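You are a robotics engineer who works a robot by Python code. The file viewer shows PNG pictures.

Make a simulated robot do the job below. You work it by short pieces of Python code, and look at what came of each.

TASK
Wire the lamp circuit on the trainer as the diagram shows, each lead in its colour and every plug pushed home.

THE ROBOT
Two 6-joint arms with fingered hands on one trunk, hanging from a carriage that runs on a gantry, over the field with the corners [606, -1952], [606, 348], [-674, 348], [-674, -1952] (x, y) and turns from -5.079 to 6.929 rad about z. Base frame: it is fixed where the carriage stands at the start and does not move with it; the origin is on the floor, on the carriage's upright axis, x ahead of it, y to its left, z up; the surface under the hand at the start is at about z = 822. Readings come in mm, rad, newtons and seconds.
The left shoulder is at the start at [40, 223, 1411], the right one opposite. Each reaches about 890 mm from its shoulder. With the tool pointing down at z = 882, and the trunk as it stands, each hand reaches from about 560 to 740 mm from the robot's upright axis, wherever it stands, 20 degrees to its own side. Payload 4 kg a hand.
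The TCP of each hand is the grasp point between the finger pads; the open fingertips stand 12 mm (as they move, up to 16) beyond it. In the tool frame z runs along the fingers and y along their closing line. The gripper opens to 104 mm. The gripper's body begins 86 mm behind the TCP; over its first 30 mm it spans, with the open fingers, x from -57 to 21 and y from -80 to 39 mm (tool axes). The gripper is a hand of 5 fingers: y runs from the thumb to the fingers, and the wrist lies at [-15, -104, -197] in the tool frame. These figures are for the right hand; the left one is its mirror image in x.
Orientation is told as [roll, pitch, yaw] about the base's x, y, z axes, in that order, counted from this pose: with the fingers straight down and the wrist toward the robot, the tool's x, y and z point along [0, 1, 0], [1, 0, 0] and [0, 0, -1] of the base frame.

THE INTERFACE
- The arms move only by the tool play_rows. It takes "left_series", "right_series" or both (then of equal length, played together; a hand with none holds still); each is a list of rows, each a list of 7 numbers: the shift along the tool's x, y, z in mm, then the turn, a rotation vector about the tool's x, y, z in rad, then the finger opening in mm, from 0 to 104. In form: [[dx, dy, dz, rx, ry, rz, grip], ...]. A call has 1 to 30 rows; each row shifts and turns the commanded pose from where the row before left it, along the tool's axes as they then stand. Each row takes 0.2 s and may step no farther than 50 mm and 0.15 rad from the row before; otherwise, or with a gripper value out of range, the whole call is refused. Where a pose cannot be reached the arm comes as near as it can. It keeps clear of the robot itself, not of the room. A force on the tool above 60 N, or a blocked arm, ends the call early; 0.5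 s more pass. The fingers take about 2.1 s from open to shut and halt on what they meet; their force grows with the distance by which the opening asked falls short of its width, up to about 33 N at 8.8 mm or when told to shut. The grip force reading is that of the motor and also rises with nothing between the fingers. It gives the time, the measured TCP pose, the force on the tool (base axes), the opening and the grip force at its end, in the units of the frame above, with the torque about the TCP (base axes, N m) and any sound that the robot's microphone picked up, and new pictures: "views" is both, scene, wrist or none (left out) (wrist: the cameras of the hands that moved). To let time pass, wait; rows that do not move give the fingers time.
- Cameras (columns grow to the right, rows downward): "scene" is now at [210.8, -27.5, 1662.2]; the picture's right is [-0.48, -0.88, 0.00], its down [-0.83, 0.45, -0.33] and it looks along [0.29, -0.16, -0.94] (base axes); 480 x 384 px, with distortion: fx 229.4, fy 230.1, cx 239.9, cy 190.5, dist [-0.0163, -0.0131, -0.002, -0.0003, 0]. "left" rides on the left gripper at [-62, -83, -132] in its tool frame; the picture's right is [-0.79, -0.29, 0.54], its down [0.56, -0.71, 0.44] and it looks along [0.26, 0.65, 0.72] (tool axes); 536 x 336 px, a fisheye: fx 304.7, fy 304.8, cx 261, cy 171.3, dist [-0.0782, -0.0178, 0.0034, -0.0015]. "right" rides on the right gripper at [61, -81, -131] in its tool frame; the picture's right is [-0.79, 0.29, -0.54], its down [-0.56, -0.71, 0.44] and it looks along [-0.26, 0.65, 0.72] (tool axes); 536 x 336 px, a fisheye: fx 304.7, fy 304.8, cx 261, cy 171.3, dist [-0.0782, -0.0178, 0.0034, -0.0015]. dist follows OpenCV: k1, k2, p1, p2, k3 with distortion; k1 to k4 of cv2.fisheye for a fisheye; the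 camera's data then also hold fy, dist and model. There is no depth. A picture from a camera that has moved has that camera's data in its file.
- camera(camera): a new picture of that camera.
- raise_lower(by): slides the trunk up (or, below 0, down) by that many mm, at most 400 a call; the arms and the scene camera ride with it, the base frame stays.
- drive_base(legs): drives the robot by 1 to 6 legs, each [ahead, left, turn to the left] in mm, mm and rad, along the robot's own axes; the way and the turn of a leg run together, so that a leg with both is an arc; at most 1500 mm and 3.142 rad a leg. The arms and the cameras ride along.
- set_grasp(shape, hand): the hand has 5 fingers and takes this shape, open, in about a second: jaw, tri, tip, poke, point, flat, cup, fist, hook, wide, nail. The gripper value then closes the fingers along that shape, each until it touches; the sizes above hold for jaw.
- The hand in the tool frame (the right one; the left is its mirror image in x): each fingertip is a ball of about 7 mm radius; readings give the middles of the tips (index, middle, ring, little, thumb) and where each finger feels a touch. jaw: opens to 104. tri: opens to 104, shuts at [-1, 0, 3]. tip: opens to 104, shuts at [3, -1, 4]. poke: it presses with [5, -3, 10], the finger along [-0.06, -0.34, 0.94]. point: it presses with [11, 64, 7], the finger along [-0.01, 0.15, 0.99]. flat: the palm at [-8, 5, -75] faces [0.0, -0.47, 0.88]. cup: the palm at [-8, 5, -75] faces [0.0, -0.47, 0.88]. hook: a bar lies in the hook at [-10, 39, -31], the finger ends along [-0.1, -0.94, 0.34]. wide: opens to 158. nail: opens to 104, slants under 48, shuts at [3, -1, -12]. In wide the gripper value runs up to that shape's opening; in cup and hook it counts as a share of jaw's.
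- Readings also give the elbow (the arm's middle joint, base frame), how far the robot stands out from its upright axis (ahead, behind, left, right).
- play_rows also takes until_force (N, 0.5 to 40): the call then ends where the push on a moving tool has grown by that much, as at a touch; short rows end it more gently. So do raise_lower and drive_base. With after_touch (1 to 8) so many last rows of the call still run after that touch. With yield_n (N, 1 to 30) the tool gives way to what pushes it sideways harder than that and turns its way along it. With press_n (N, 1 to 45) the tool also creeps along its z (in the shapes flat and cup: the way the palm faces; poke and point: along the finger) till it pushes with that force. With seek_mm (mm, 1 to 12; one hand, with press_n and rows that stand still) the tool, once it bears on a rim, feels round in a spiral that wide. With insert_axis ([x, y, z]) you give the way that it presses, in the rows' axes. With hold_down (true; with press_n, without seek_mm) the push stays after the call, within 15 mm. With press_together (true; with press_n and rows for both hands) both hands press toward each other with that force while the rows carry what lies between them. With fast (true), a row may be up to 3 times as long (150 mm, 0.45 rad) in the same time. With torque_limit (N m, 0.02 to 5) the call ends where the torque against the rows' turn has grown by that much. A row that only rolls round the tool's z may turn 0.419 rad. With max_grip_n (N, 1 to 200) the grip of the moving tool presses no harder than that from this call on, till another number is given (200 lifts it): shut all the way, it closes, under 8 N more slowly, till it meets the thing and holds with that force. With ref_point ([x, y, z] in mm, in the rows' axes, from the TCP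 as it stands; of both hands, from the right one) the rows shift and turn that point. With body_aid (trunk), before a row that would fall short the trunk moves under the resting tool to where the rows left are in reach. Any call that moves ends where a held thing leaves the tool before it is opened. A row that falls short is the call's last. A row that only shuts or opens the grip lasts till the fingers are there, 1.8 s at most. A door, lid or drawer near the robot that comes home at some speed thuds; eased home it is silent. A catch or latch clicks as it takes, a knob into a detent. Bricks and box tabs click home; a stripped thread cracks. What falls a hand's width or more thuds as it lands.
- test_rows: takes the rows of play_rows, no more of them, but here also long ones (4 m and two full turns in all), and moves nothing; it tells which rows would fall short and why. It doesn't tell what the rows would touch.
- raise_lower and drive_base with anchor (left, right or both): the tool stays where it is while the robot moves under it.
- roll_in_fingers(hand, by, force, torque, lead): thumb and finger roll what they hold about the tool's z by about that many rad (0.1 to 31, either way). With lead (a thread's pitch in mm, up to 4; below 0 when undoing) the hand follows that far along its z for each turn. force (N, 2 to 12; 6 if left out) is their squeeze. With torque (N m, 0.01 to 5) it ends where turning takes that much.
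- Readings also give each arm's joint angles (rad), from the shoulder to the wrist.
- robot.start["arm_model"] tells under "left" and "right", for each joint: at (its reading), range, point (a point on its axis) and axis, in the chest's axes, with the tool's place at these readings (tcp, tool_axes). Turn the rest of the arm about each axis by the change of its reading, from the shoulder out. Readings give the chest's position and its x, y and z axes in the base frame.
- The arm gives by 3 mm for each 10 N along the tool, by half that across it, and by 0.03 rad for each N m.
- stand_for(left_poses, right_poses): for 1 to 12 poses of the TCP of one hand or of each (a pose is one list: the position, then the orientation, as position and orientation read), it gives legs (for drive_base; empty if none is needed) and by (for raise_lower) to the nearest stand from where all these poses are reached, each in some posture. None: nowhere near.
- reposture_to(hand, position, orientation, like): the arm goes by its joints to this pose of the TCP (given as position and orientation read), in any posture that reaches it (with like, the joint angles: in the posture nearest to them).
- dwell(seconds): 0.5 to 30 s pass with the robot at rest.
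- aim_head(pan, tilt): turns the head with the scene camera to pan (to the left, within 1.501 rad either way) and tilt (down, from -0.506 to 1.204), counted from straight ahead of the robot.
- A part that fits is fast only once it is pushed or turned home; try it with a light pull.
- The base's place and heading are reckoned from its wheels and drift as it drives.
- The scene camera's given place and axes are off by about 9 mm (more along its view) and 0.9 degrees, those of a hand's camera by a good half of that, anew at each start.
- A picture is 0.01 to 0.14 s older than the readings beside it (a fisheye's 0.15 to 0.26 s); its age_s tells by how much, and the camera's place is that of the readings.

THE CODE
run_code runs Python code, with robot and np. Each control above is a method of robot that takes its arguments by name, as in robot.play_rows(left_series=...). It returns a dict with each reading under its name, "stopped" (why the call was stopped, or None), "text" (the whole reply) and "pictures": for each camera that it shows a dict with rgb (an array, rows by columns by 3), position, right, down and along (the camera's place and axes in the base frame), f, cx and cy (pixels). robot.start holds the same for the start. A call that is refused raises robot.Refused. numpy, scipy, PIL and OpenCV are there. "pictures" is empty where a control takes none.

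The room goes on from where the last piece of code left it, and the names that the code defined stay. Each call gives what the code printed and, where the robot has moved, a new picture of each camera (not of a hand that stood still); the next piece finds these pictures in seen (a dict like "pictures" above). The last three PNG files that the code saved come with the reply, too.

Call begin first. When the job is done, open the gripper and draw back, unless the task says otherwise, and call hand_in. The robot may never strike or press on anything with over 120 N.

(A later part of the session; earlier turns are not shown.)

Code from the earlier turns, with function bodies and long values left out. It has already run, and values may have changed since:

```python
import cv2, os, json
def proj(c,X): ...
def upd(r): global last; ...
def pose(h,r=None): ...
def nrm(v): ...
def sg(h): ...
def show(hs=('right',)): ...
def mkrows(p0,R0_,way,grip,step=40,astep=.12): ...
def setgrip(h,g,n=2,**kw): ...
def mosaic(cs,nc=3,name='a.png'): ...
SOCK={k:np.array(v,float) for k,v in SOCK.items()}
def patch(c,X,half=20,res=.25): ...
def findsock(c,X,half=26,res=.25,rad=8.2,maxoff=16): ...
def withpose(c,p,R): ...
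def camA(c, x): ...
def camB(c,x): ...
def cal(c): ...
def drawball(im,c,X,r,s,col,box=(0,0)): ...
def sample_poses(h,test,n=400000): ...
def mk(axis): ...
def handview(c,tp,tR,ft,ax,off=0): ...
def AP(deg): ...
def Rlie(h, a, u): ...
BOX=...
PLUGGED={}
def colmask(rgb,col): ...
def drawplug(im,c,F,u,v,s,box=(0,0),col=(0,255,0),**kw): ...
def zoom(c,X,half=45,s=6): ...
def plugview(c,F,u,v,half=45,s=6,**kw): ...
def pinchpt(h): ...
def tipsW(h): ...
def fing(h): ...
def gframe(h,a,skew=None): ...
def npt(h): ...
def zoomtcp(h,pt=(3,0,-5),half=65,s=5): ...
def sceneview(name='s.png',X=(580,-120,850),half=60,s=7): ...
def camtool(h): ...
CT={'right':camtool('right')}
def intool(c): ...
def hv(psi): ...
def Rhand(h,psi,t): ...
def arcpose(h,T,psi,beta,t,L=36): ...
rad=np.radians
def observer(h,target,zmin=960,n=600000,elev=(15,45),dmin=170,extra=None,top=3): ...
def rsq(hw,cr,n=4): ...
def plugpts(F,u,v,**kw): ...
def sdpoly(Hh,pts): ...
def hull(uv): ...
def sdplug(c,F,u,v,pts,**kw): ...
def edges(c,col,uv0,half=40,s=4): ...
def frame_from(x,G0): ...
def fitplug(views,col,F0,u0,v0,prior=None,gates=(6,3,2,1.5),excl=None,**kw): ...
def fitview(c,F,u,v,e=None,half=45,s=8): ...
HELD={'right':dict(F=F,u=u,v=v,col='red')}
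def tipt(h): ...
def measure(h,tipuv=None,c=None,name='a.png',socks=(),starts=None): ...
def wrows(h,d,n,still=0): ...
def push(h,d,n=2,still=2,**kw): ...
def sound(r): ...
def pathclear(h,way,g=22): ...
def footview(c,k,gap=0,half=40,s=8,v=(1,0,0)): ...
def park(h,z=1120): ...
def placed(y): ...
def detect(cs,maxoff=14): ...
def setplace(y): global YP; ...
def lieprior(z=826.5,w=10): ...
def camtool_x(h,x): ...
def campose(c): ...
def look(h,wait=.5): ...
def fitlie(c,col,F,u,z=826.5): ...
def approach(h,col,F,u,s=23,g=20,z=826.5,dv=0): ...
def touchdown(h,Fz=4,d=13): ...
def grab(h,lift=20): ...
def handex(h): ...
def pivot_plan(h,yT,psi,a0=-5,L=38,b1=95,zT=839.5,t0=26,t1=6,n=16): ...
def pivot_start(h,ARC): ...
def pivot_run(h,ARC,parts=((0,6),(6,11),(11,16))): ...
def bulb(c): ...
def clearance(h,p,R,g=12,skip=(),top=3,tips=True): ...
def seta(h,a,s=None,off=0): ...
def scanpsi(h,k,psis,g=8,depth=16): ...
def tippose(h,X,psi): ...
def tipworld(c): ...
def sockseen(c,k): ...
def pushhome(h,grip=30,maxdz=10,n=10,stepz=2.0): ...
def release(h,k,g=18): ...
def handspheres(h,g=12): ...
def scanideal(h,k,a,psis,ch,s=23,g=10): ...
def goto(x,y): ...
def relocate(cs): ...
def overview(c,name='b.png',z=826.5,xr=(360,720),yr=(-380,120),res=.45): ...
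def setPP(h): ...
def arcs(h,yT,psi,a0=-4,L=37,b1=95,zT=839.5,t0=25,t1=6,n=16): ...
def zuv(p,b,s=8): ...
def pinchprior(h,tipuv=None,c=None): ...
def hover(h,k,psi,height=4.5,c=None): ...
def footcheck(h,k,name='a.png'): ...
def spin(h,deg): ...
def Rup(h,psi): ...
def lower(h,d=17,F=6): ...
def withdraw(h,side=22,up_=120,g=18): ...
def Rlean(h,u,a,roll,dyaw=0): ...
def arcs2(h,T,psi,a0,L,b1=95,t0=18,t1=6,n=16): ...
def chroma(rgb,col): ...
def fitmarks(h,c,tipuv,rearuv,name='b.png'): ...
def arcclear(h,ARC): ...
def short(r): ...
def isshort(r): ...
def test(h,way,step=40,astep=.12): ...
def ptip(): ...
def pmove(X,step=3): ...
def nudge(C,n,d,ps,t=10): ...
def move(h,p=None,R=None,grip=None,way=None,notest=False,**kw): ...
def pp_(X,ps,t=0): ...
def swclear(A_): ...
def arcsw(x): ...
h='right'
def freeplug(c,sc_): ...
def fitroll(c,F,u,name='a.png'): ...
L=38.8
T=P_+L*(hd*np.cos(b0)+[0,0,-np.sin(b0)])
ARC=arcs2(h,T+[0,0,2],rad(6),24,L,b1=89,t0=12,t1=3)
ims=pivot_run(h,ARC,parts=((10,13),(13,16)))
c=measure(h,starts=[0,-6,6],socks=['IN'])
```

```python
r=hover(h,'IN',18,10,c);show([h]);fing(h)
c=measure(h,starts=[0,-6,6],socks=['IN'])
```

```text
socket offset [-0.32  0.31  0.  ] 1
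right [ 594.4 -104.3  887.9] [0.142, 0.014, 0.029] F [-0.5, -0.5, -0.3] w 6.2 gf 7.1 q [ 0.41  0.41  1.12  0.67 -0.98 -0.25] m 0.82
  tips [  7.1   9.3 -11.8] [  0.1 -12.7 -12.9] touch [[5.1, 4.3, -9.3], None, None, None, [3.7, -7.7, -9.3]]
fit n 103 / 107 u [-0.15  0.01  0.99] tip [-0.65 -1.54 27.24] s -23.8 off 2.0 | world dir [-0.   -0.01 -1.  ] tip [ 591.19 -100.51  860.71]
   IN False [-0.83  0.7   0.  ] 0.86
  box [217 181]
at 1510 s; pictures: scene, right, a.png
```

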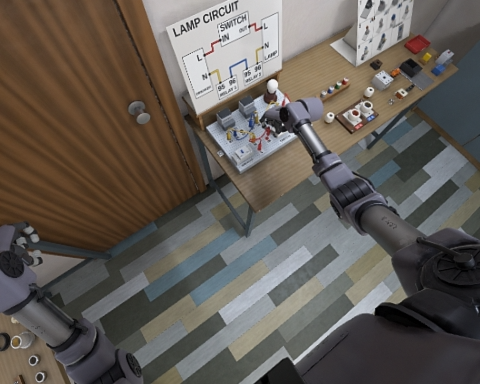

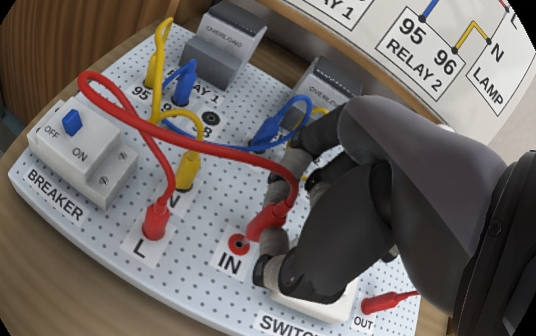

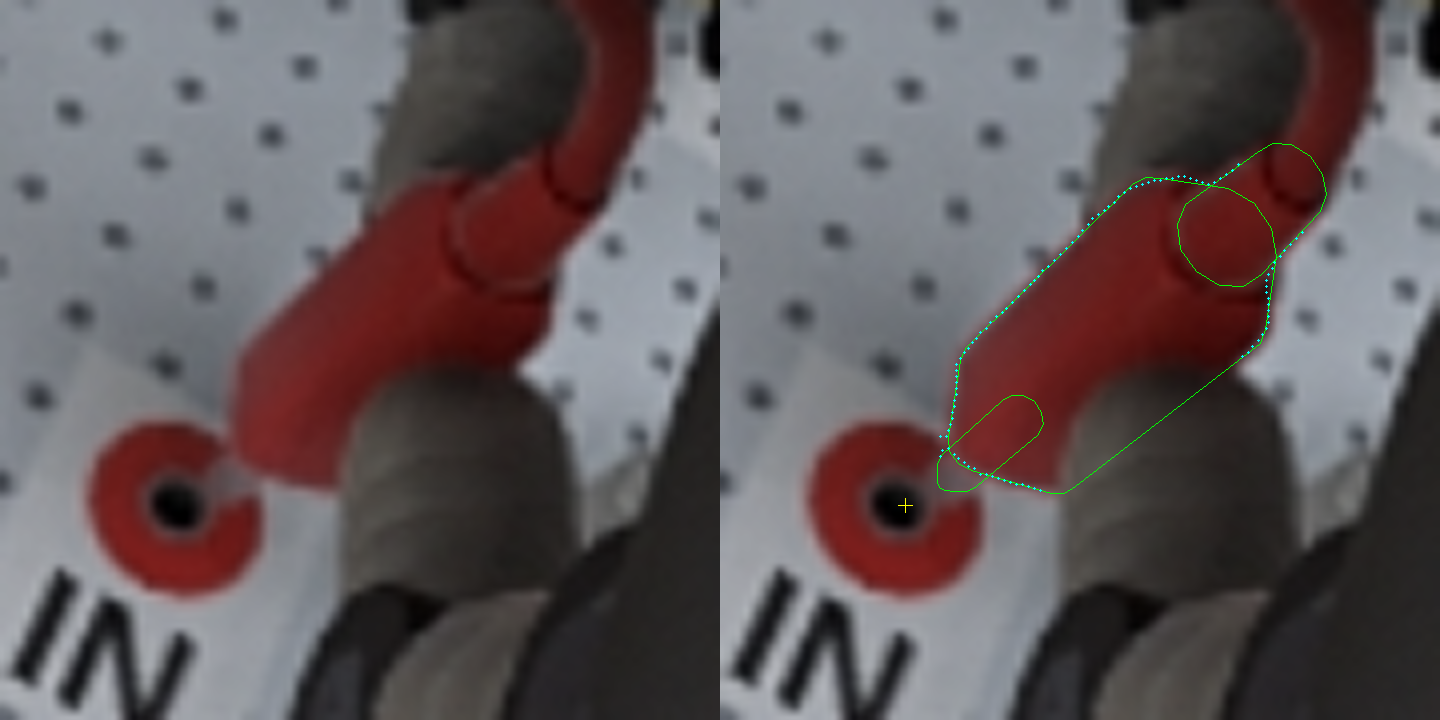

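```python
ct=intool(c);print(proj(ct,tipt(h)), zuv((222,482),[217,181]))
from PIL import Image
im=c['rgb'][228:256,228:264].astype(float);im=((im-im.min())/(im.max()-im.min())*255).astype(np.uint8)
Image.fromarray(cv2.resize(im,None,fx=28,fy=28,interpolation=cv2.INTER_CUBIC)).save('b.png')
```

```text
[[244.75 240.72]] [244.31 240.81]
at 1510 s; pictures: b.png
```

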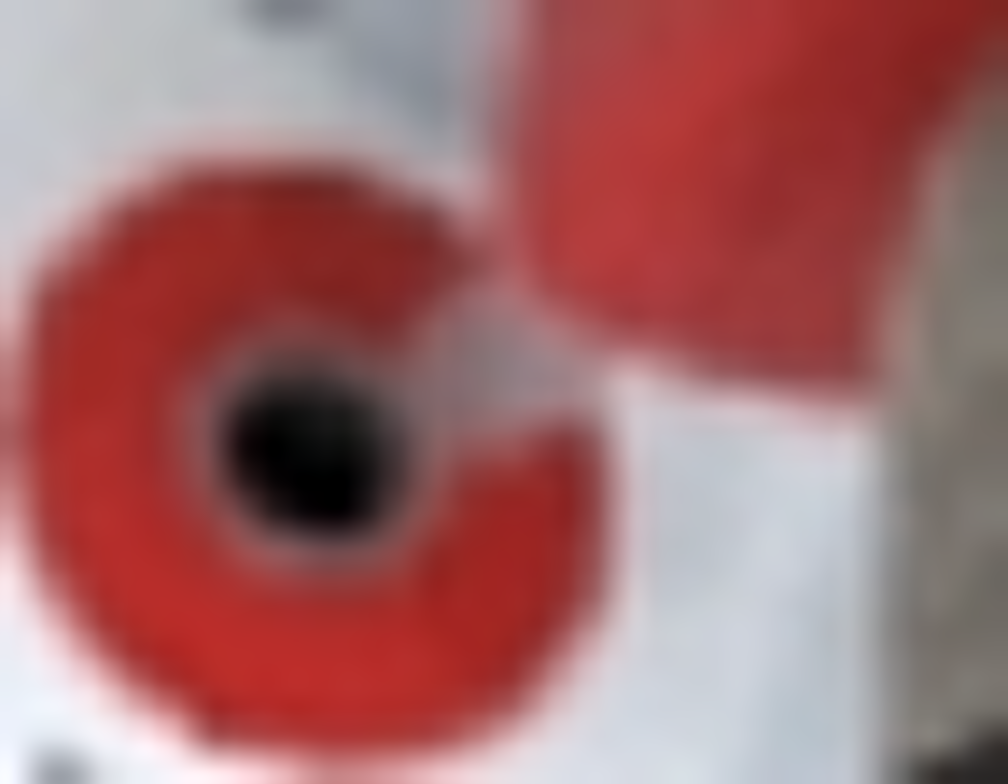

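```python
fitmarks(h,c,np.array([244.4,240.9]),None)
pw,Rw=campose(c);pm,Rm=pose(h)
R=Rup(h,rad(18));tgt=SOCK['IN']+[-.6,.5,4.5]-R@tipt(h)
move(h,pm+tgt-pw,R@Rw.T@Rm,step=4,astep=.04,until_force=3);show([h])
c,b=footcheck(h,'IN')
```

```text
u [-0.15 -0.    0.99] tip [-0.36 -2.1  27.48] s -24.0 off 1.9 -0.0
right [ 593.4 -104.3  884. ] [0.143, -0.002, -0.001] F [-0.6, -1.0, 0.2] w 6.2 gf 6.9 q [ 0.39  0.41  1.13  0.65 -0.94 -0.22] m 0.81
tip by camera [ 592.02 -100.75  856.49] by arm [ 591.36 -100.64  856.25] socket [ 592.24 -100.3   850.58] seen [ 593.49 -100.82  850.58] 0.83 dir [-0. -0. -1.] box [217 181]
at 1512 s; pictures: scene, right, b.png, a.png
```

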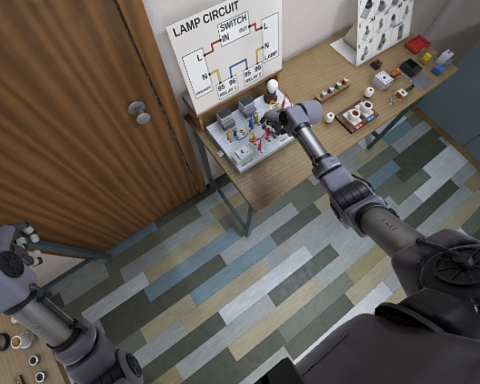

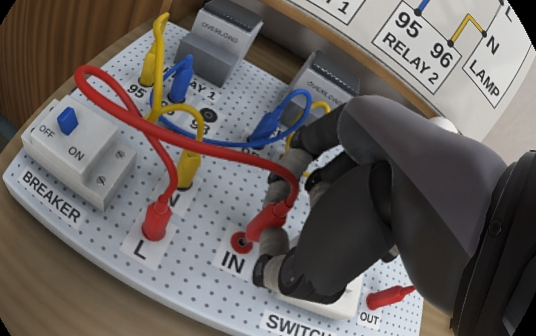

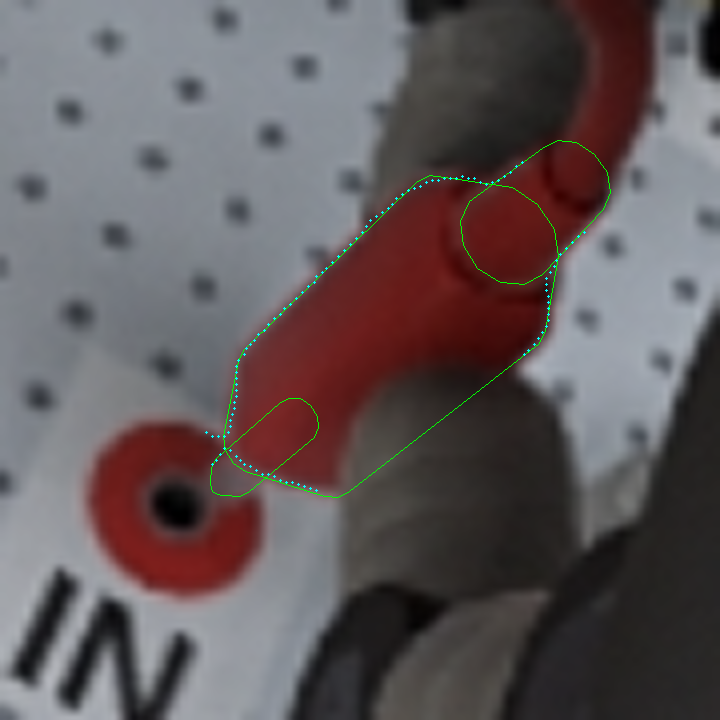

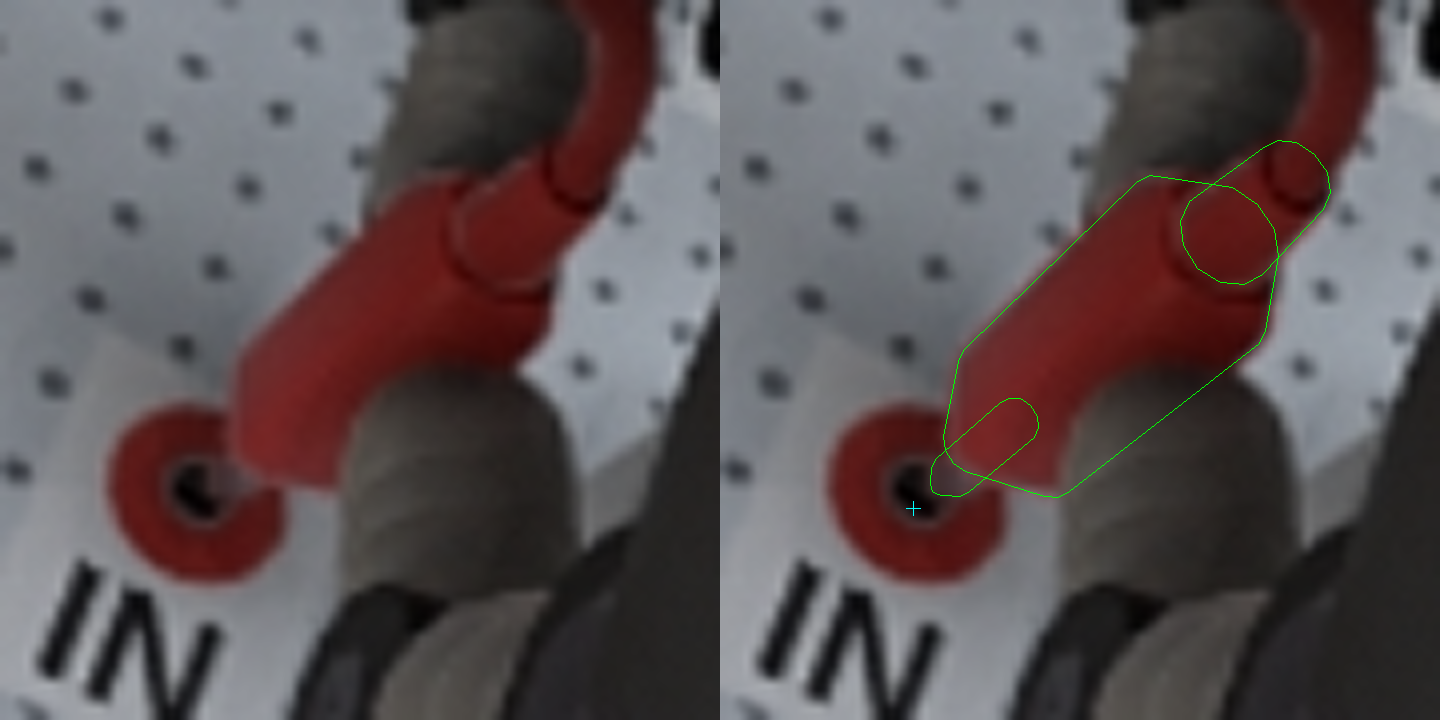

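```python
cc=cal(c);tw=tipworld(c)
from scipy.optimize import least_squares
def onplane(cc,uv,X0): 
    s=least_squares(lambda p: proj(cc,[p[0],p[1],X0[2]])[0]-uv,X0[:2]);return np.r_[s.x,X0[2]]
Xh=onplane(cc,zuv((197,491),b),SOCK['IN']);print(Xh,tw,Xh-tw)
d=(Xh-tw)*[1,1,0];push(h,d+[0,0,-1]);show([h])
c,b=footcheck(h,'IN')
```

```text
[ 593.61 -100.54  850.58] [ 592.02 -100.75  856.49] [ 1.6   0.21 -5.92]
right [ 596.8 -104.1  882.6] [0.143, -0.002, -0.002] F [-0.1, -0.1, -0.2] w 6.2 gf 7.0 q [ 0.4   0.41  1.11  0.64 -0.94 -0.22] m 0.81
tip by camera [ 593.98 -100.39  854.64] by arm [ 594.76 -100.44  855.35] socket [ 592.24 -100.3   850.58] seen [ 592.46 -100.29  850.58] 0.86 dir [-0. -0. -1.] box [217 181]
at 1513 s; pictures: scene, a.png
```

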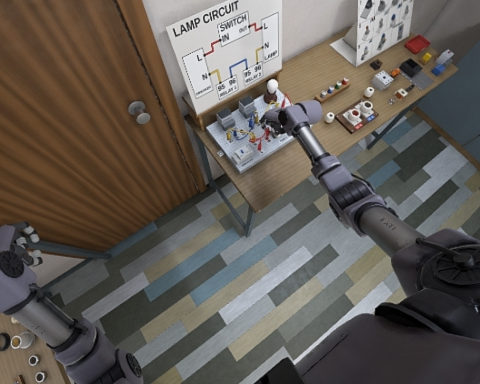

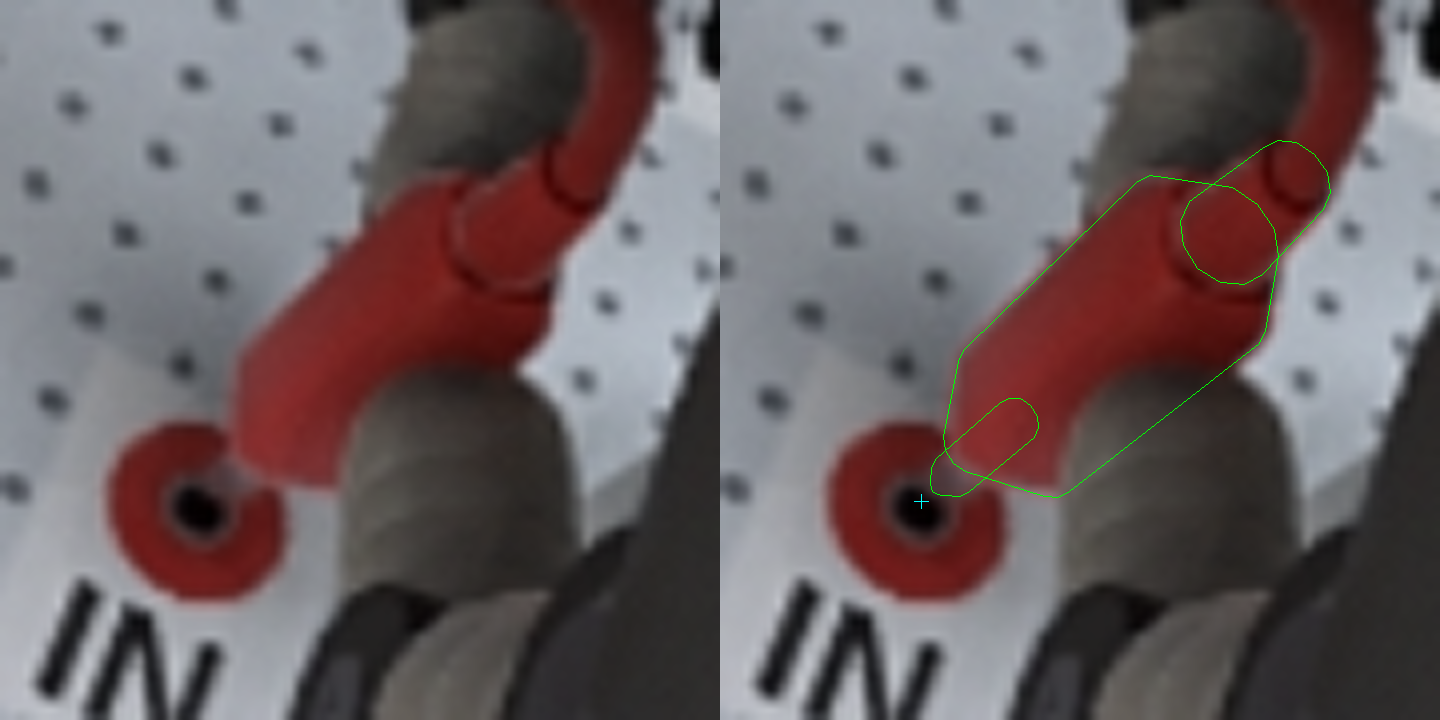

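```python
push(h,[-.7,0,0],n=1);show([h])
w=lower(h,16,F=5)
mosaic([zoomtcp(h,pt=(0,0,5),half=45,s=8)],1,'a.png')
```

```text
right [ 594.4 -104.4  882.5] [0.143, -0.002, -0.002] F [-0.4, 0.3, -0.4] w 6.2 gf 6.8 q [ 0.4   0.41  1.11  0.65 -0.94 -0.22] m 0.81
right [ 595.7 -103.7  866.1] [0.142, -0.002, -0.001] F [-0.6, 0.2, 3.1] w 6.7 gf 14.8 q [ 0.41  0.39  1.05  0.65 -0.89 -0.26] m 0.79
  tips [  5.9   7.3 -12.4] [ -1.1 -12.9 -13.1] touch [[3.8, 3.8, -9.0], None, None, None, [2.3, -8.1, -7.5]]
went 16.4
at 1517 s; pictures: scene, right, a.png
```

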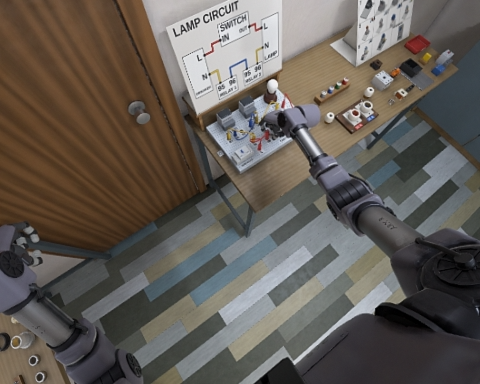

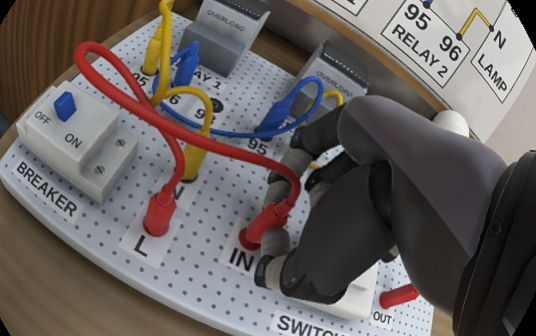

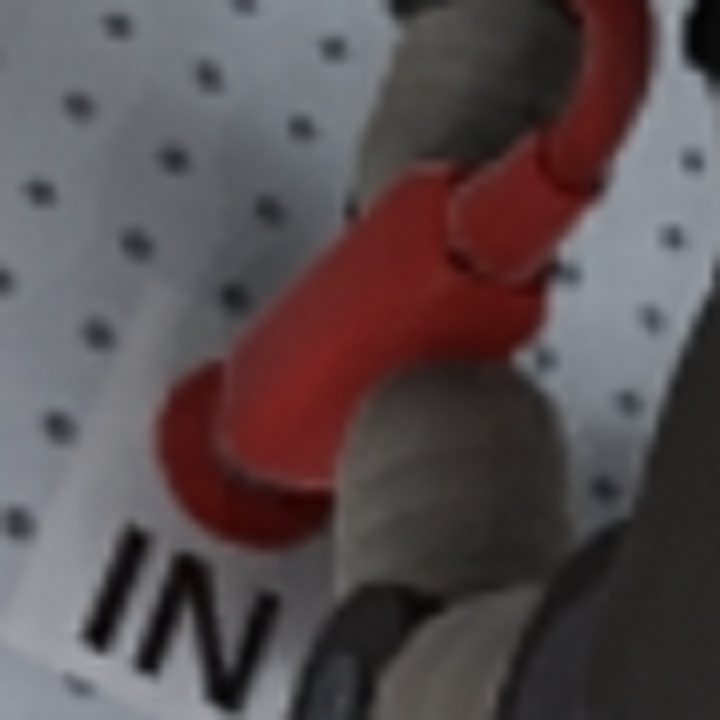

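```python
sn,ims=pushhome(h);print(sn);show([h]);mosaic(ims,2,'a.png')
```

```text
right [ 595.4 -103.6  865.7] [0.142, -0.002, -0.001] F [0.2, 0.8, 2.2] w 5.3 gf 30.8 q [ 0.41  0.39  1.05  0.65 -0.89 -0.26] m 0.79
  tips [  5.9   7.3 -12.4] [  0.1 -12.9 -13.1] touch [[3.7, 4.6, -6.8], None, None, None, [3.7, -8.1, -7.2]]
1.0 [-1.17, -0.04, 3.65] 5.3 30.2 []
  tips [  5.9   7.3 -12.4] [  0.1 -12.9 -13.1] touch [[3.1, 3.6, -6.7], None, None, None, [3.2, -7.9, -7.0]]
0.8 [-2.52, 0.05, 6.91] 5.4 29.8 []
  tips [  5.9   7.3 -12.4] [  0.1 -12.9 -13.1] touch [[4.4, 4.1, -7.9], None, None, None, [4.0, -8.3, -6.4]]
1.2 [-1.66, -0.34, 8.13] 5.5 30.3 []
  tips [  5.9   7.3 -12.4] [  0.1 -12.9 -13.1] touch [[3.5, 3.9, -8.5], None, None, None, [3.6, -8.2, -6.4]]
3.1 [-3.49, 0.34, 10.89] 6.0 30.2 []
  tips [  5.9   7.3 -12.4] [  0.1 -12.9 -13.1] touch [[3.7, 3.4, -7.8], None, None, None, [4.7, -8.1, -5.5]]
5.0 [-1.8, -0.67, 9.02] 6.1 30.0 ['heard: snap']
  tips [  5.9   7.3 -12.4] [  0.1 -12.9 -13.1] touch [[4.2, 3.9, -8.2], None, None, None, [4.3, -8.4, -6.7]]
True
right [ 596.5 -104.   860.7] [0.142, -0.004, -0.001] F [-1.5, 0.3, 9.1] w 6.1 gf 30.0 q [ 0.42  0.39  1.02  0.66 -0.87 -0.28] m 0.79
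at 1523 s; pictures: scene, right, a.png
```

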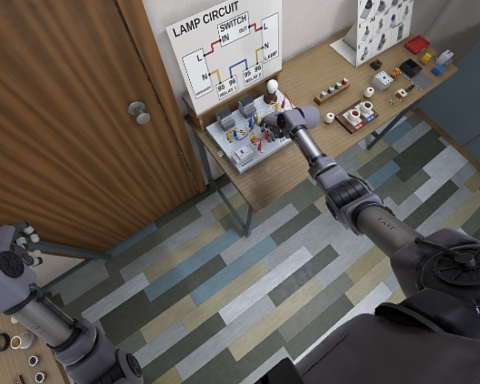

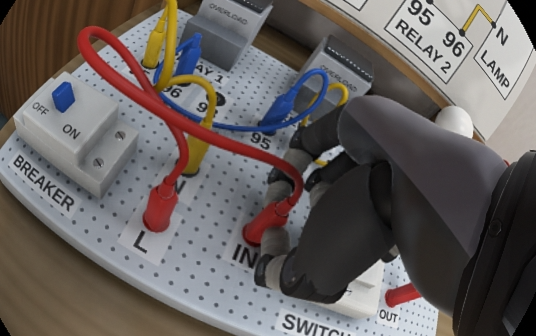

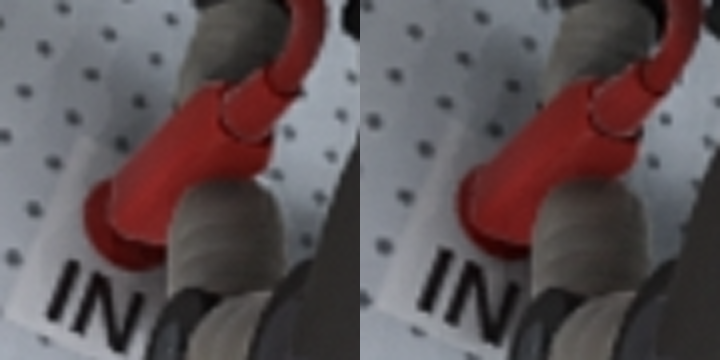

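```python
r=push(h,[-.3,0,-1.5]);print(r.get(h+'_mean force'),sound(r));show([h]);fing(h)
p,R=pose(h)
for g in (14,16,18): print(g,clearance(h,p+[0,0,3],R,g,skip=('board','table')))
release(h,'IN',g=16)
p,R=pose(h);s=nrm((R@np.array([-sg(h),0,0]))*[1,1,0]);print(s)
way=[(p+[0,0,26],R),(p+22*s+[0,0,55],R),(p+22*s+[0,0,120],R)]
print(pathclear(h,way,16))
mosaic([zoomtcp(h,pt=(0,0,5),half=60,s=6)],1,'a.png')
```

```text
[-0.7, -0.46, 8.56] []
right [ 595.4 -103.8  859.3] [0.142, -0.006, -0.005] F [-1.0, -0.7, 9.0] w 6.0 gf 29.9 q [ 0.42  0.39  1.01  0.66 -0.87 -0.28] m 0.79
  tips [  5.9   7.3 -12.4] [  0.1 -12.9 -13.1] touch [[3.6, 4.2, -6.9], None, None, None, [4.3, -7.4, -7.0]]
14 [(11.1, 'rocker', 33), (16.6, 'switch', 33), (32.5, 'plug_R2_96', 7)]
16 [(11.1, 'rocker', 33), (16.6, 'switch', 33), (32.0, 'plug_R2_96', 7)]
18 [(11.1, 'rocker', 33), (16.6, 'switch', 33), (31.4, 'plug_R2_96', 7)]
right [ 594.9 -103.5  859.5] [0.142, -0.004, -0.005] F [2.1, -1.0, 2.0] w 5.0 gf 30.3 q [ 0.42  0.39  1.02  0.66 -0.87 -0.28] m 0.79
right [ 592.9 -101.9  858.7] [0.142, -0.001, -0.003] F [0.2, -0.4, 0.4] w 15.6 gf 0.0 q [ 0.42  0.39  1.02  0.66 -0.87 -0.28] m 0.79
  tips [  6.7  14.3 -11.6] [  0.2 -16.3 -12.7] touch None
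[-0. -1. -0.]
((16.4, 'rocker', 33), (0.7932851019803405, np.float64(0.00031563734938524064), np.float64(0.049165819662216004)))
at 1526 s; pictures: scene, right, a.png
```

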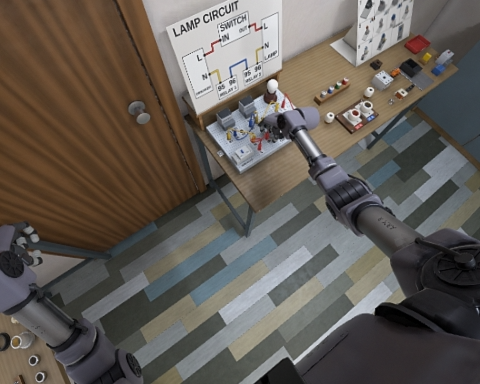

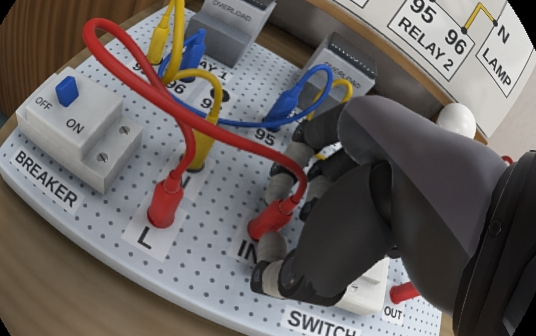

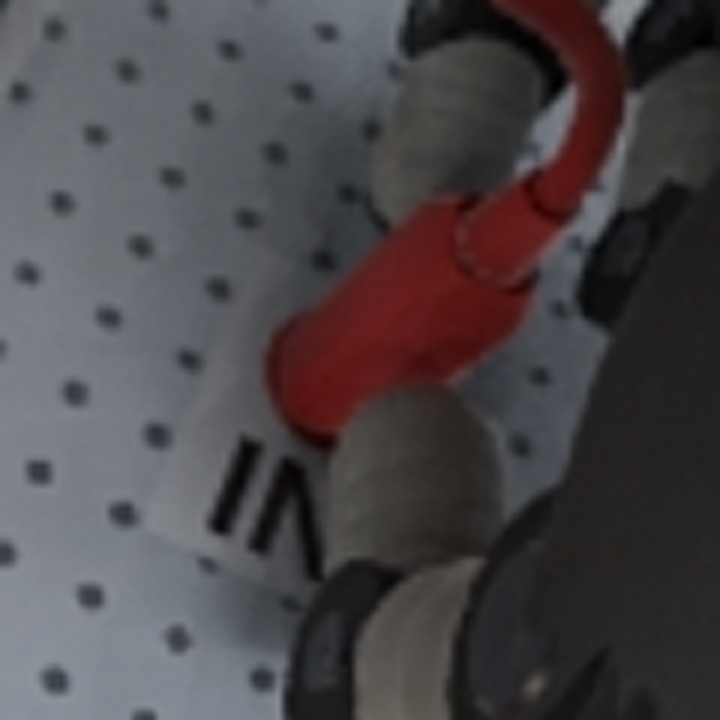

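```python
withdraw(h,side=22,up_=140,g=16);PLUGGED['IN']=1;fing(h)
c=look(h);Image.fromarray(cv2.resize(c['rgb'],None,fx=2.6,fy=2.6,interpolation=cv2.INTER_CUBIC)).save('a.png')
```

```text
((16.4, 'rocker', 33), (0.7932851019803405, np.float64(0.00031563734938524064), np.float64(0.049165819662216004)))
right [ 592.7 -125.5  995.9] [0.142, -0.001, -0.003] F [0.8, 0.3, 0.5] w 15.6 gf 0.1 q [ 0.39  0.55  1.42  0.7  -1.19 -0.04] m 0.82
  tips [  6.7  14.3 -11.6] [  0.2 -16.3 -12.7] touch None
at 1533 s; pictures: scene, right, a.png
```

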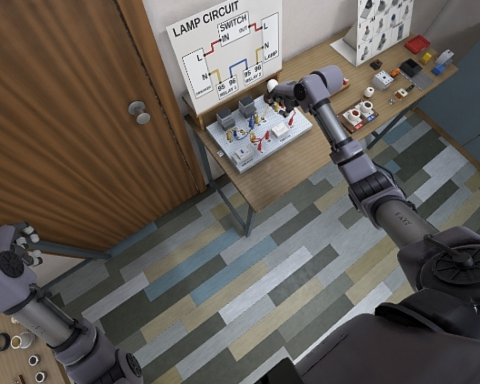

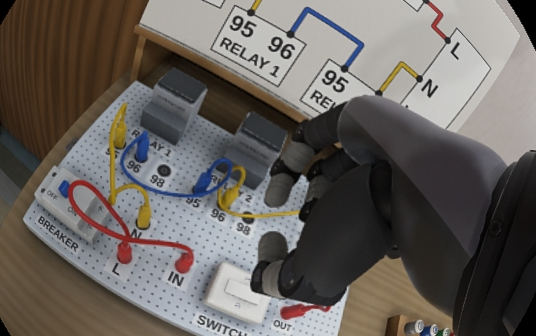

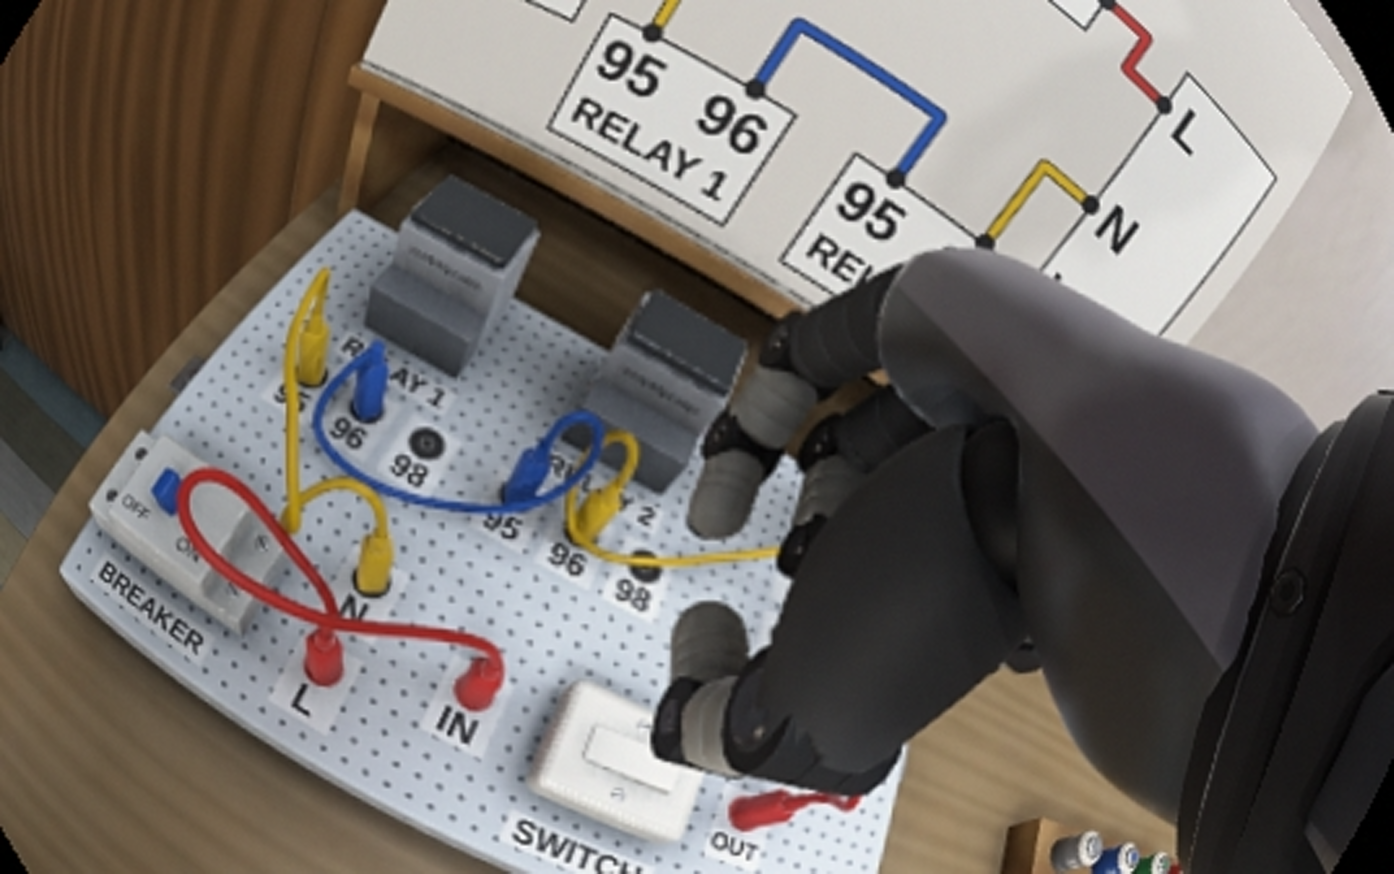

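```python
R=Rhand(h,rad(8),rad(-58));print(R, 'cam along',R@CT[h][1][:,2] if CT[h][1].shape==(3,3) else None, CT[h])
p=np.array([437,-152,868.])-R@CT[h][0];print(p,clearance(h,p,R,16))
p0,R_0=pose(h)
for cam in ([437,-152,868],[450,-100,872],[450,-40,872],[470,-60,880]):
    p=np.array(cam,float)-R@CT[h][0]
    way=[(np.array([500,-180,1010.]),R_0),(p*[1,1,0]+[0,0,1000],R),(p,R)]
    print(cam,p,clearance(h,p,R,16),pathclear(h,way,16))
```

```text
[[ 0.21  0.97  0.12]
 [ 0.54 -0.02 -0.84]
 [-0.81  0.24 -0.53]] cam along [ 0.65 -0.76 -0.02] (array([  65.88,  -91.38, -140.66]), array([[-0.79, -0.56, -0.25],
       [ 0.3 , -0.71,  0.64],
       [-0.54,  0.43,  0.73]]))
[ 528.12 -307.47  869.24] [(15.4, 'board', 0), (27.0, 'table', 72), (28.3, 'plug_OUT', 10)]
[437, -152, 868] [ 528.12 -307.47  869.24] [(15.4, 'board', 0), (27.0, 'table', 72), (28.3, 'plug_OUT', 10)] ((15.4, 'board', 0), (0.5592690745479435, np.float64(0.006936315435673378), np.float64(0.1341736372542941)))
[450, -100, 872] [ 541.12 -255.47  873.24] [(2.6, 'plug_OUT', 7), (19.4, 'board', 0), (25.6, 'rocker', 10)] ((2.6, 'plug_OUT', 7), (0.6947689939423369, np.float64(0.005108919872593518), np.float64(0.1228640248669347)))
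[450, -40, 872] [ 541.12 -195.47  873.24] [(3.7, 'switch', 1), (5.4, 'rocker', 3), (19.4, 'board', 0)] ((3.7, 'switch', 1), (0.6883173279502443, np.float64(0.00409629908009606), np.float64(0.11569495340621805)))
[470, -60, 880] [ 561.12 -215.47  881.24] [(10.7, 'switch', 0), (13.1, 'rocker', 3), (13.5, 'plug_OUT', 1)] ((10.7, 'switch', 0), (0.7171784516222088, np.float64(0.0050467477938316565), np.float64(0.12202821693495891)))
at 1533 s; pictures: none, as the robot has not moved
```

```python
ims=[]
for k in ['R1_95','R1_96','BN','BL','IN','R2_96']: ims+=footview(c,k,0,half=24,s=8)
mosaic(ims,4,'a.png');print(cal(c)['position'])
```

```text
[ 501.71  -78.76 1144.48]
at 1533 s; pictures: a.png
```

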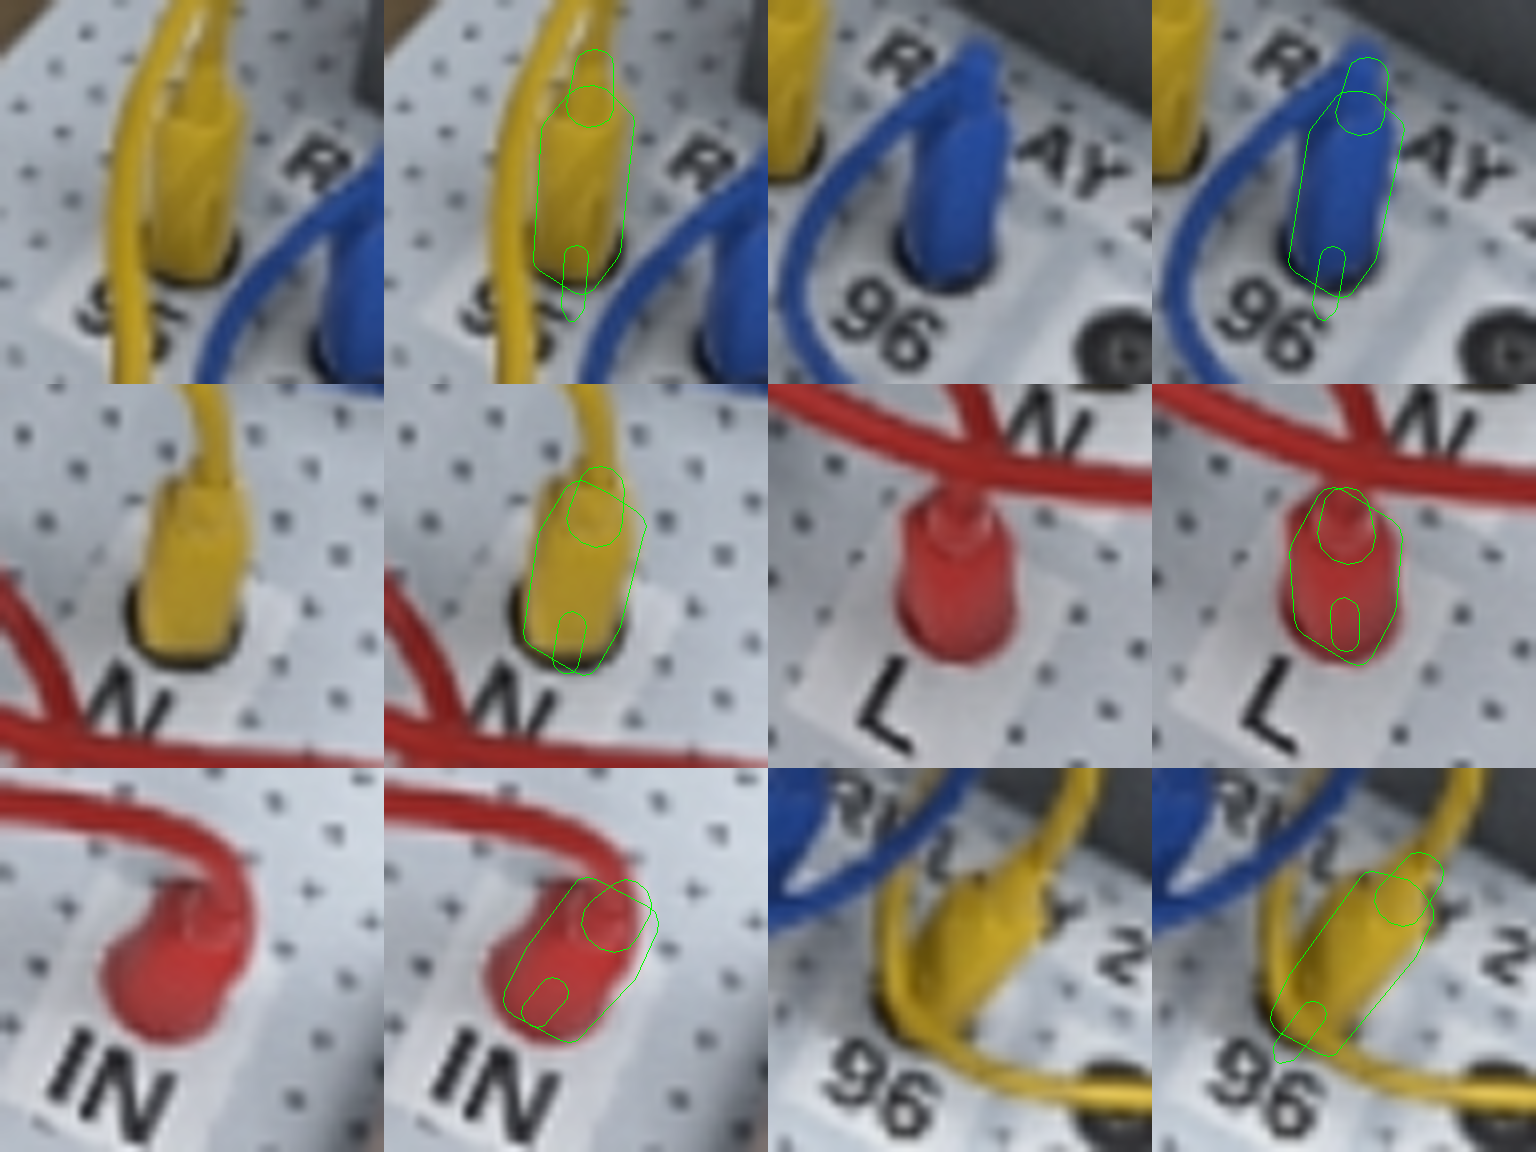

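```python
p0,R_0=pose(h)
for ps,cam in [(8,[425,-152,874]),(8,[420,0,874]),(25,[390,-10,874]),(45,[360,-80,874]),(60,[340,-100,876])]:
    R=Rhand(h,rad(ps),rad(-58));p=np.array(cam,float)-R@CT[h][0]
    way=[(np.array([500,-180,1010.]),R_0),(p*[1,1,0]+[0,0,1000],R),(p,R)]
    rows,_=mkrows(p0,R_0,way,16,100,.4)
    print(ps,cam,p,clearance(h,p,R,16),pathclear(h,way,16),robot.test_rows(right_series=rows)['text'][:150])
print(BOX)
```

```text
8 [425, -152, 874] [ 516.12 -307.47  875.24] [(21.7, 'board', 0), (33.0, 'table', 72), (40.0, 'plug_OUT', 10)] ((21.7, 'board', 0), (0.6589578165751391, np.float64(0.005856445701353877), np.float64(0.12954512062106238))) every row is in reach
right fingertips at the last pose, as now bent (base frame): [[531.0, -294.0, 878.0], [505.0, -272.0, 907.0], [498.0, -274.0, 92
8 [420, 0, 874] [ 511.12 -155.47  875.24] [(22.3, 'switch', 5), (22.7, 'board', 0), (31.8, 'plug_IN', 7)] ((22.3, 'switch', 5), (0.6238338094566649, np.float64(0.006121992178166365), np.float64(0.11175527211355196))) every row is in reach
right fingertips at the last pose, as now bent (base frame): [[525.0, -142.0, 878.0], [500.0, -120.0, 907.0], [493.0, -122.0, 92
25 [390, -10, 874] [ 522.6  -132.04  875.24] [(21.5, 'board', 0), (29.5, 'plug_BL', 9), (29.6, 'switch', 2)] ((21.5, 'board', 0), (0.6694725455265484, np.float64(0.01039366845933488), np.float64(0.12868816607005462))) every row is in reach
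right fingertips at the last pose, as now bent (base frame): [[533.0, -115.0, 878.0], [502.0, -101.0, 907.0], [495.0, -105.0, 92
45 [360, -80, 874] [ 526.34 -149.33  875.24] [(21.7, 'board', 0), (27.7, 'switch', 2), (33.0, 'table', 72)] ((21.7, 'board', 0), (0.6826839074317945, np.float64(29.912668248163495), np.float64(0.5224835589014977))) right hand would fall short: row 7, 8 (row 7: the arm can't take that pose from this posture; short by 28.0 mm and 0.0 rad; another posture of the arm
60 [340, -100, 876] [ 518.61 -123.91  877.24] [(27.8, 'board', 0), (38.7, 'table', 72), (49.0, 'switch', 0)] ((27.8, 'board', 0), (0.6580964276227552, np.float64(0.024715379030867214), np.float64(0.19211092506012828))) every row is in reach
right fingertips at the last pose, as now bent (base frame): [[517.0, -104.0, 880.0], [484.0, -111.0, 909.0], [481.0, -118.0, 92
{'table': [np.float64(364.69764082441895), np.float64(949.697640824419), np.float64(-1400.5017935104677), np.float64(114.49820648953227), np.float64(700.2036941839892), np.float64(821.2036941839892)], 'board': [np.float64(533.697640824419), np.float64(780.697640824419), np.float64(-298.50179351046773), np.float64(76.49820648953227), np.float64(822.2036941839892), np.float64(850.7036941839892)], 'switch': [np.float64(564.697640824419), np.float64(613.697640824419), np.float64(-193.50179351046773), np.float64(-131.50179351046773), np.float64(850.2036941839892), np.float64(869.7036941839892)], 'brk': [np.float64(560.697640824419), np.float64(607.697640824419), np.float64(-10.501793510467738), np.float64(68.49820648953227), np.float64(850.2036941839892), np.float64(874.2036941839892)], 'brk2': [np.float64(560.697640824419), np.float64(607.697640824419), np.float64(4.4982064895322615), np.float64(54.49820648953226), np.float64(850.2036941839892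), np.float64(888.2036941839892)], 'lever': [np.float64(571.697640824419), np.float64(596.697640824419), np.float64(19.49820648953226), np.float64(49.49820648953226), np.float64(850.2036941839892), np.float64(900.2036941839892)], 'r1a': [np.float64(716.697640824419), np.float64(774.697640824419), np.float64(-29.50179351046774), np.float64(24.49820648953226), np.float64(850.2036941839892), np.float64(880.2036941839892)], 'r1b': [np.float64(732.697640824419), np.float64(774.697640824419), np.float64(-29.50179351046774), np.float64(24.49820648953226), np.float64(850.2036941839892), np.float64(912.2036941839892)], 'r2a': [np.float64(716.697640824419), np.float64(774.697640824419), np.float64(-139.50179351046773), np.float64(-85.50179351046773), np.float64(850.2036941839892), np.float64(880.2036941839892)], 'r2b': [np.float64(732.697640824419), np.float64(774.697640824419), np.float64(-139.50179351046773), np.float64(-85.50179351046773), np.float64(850.2036941839892), np.float64(912.2036941839892)], 'diag': [np.float64(789.697640824419), np.float64(949.697640824419), np.float64(-340.50179351046773), np.float64(109.49820648953227), np.float64(822.2036941839892), np.float64(1300.2036941839892)], 'cap': [np.float64(504.69764082441895), np.float64(554.697640824419), np.float64(-405.50179351046773), np.float64(-355.50179351046773), np.float64(822.2036941839892), np.float64(860.2036941839892)], 'fuse': [np.float64(399.69764082441895), np.float64(539.697640824419), np.float64(-650.5017935104678), np.float64(-410.50179351046773), np.float64(822.2036941839892), np.float64(870.2036941839892)], 'rack': [np.float64(609.697640824419), np.float64(659.697640824419), np.float64(-650.5017935104678), np.float64(-400.50179351046773), np.float64(822.2036941839892), np.float64(880.2036941839892)],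 'rocker': [np.float64(580.697640824419), np.float64(598.697640824419), np.float64(-180.50179351046773), np.float64(-143.50179351046773), np.float64(850.2036941839892), np.float64(877.2036941839892)]}
at 1533 s; pictures: scene
```

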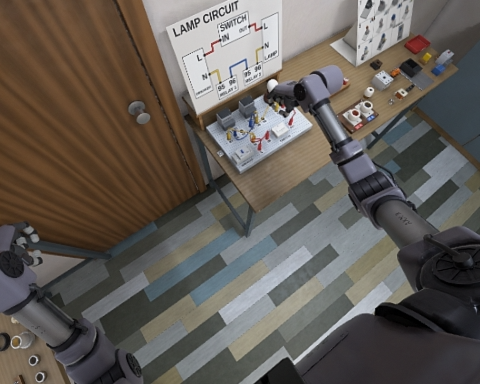

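```python
R=Rhand(h,rad(25),rad(-58));p=np.array([385,-10,876.])-R@CT[h][0]
move(h,way=[(np.array([500,-180,1010.]),R_0),(p*[1,1,0]+[0,0,990],R)]);show([h])
move(h,p,R,step=8,until_force=3);show([h]);fing(h)
upd(robot.dwell(seconds=.6));c=look(h)
Image.fromarray(cv2.resize(np.rot90(c['rgb']).copy(),None,fx=2.6,fy=2.6,interpolation=cv2.INTER_CUBIC)).save('a.png')
```

```text
right [ 519.2 -132.2  989.5] [-0.992, -0.251, 0.279] F [-0.3, -0.5, -0.1] w 15.6 gf 0.0 q [-0.12  0.3   1.61 -0.86 -0.53  0.24] m 0.7
right [ 517.2 -131.3  876. ] [-0.986, -0.245, 0.278] F [0.3, 0.2, -0.1] w 15.6 gf 0.2 q [-0.06  0.31  1.16 -1.63 -0.37  1.1 ] m 0.71
  tips [  6.7  14.3 -11.6] [  0.2 -16.3 -12.7] touch None
at 1543 s; pictures: scene, right, a.png
```

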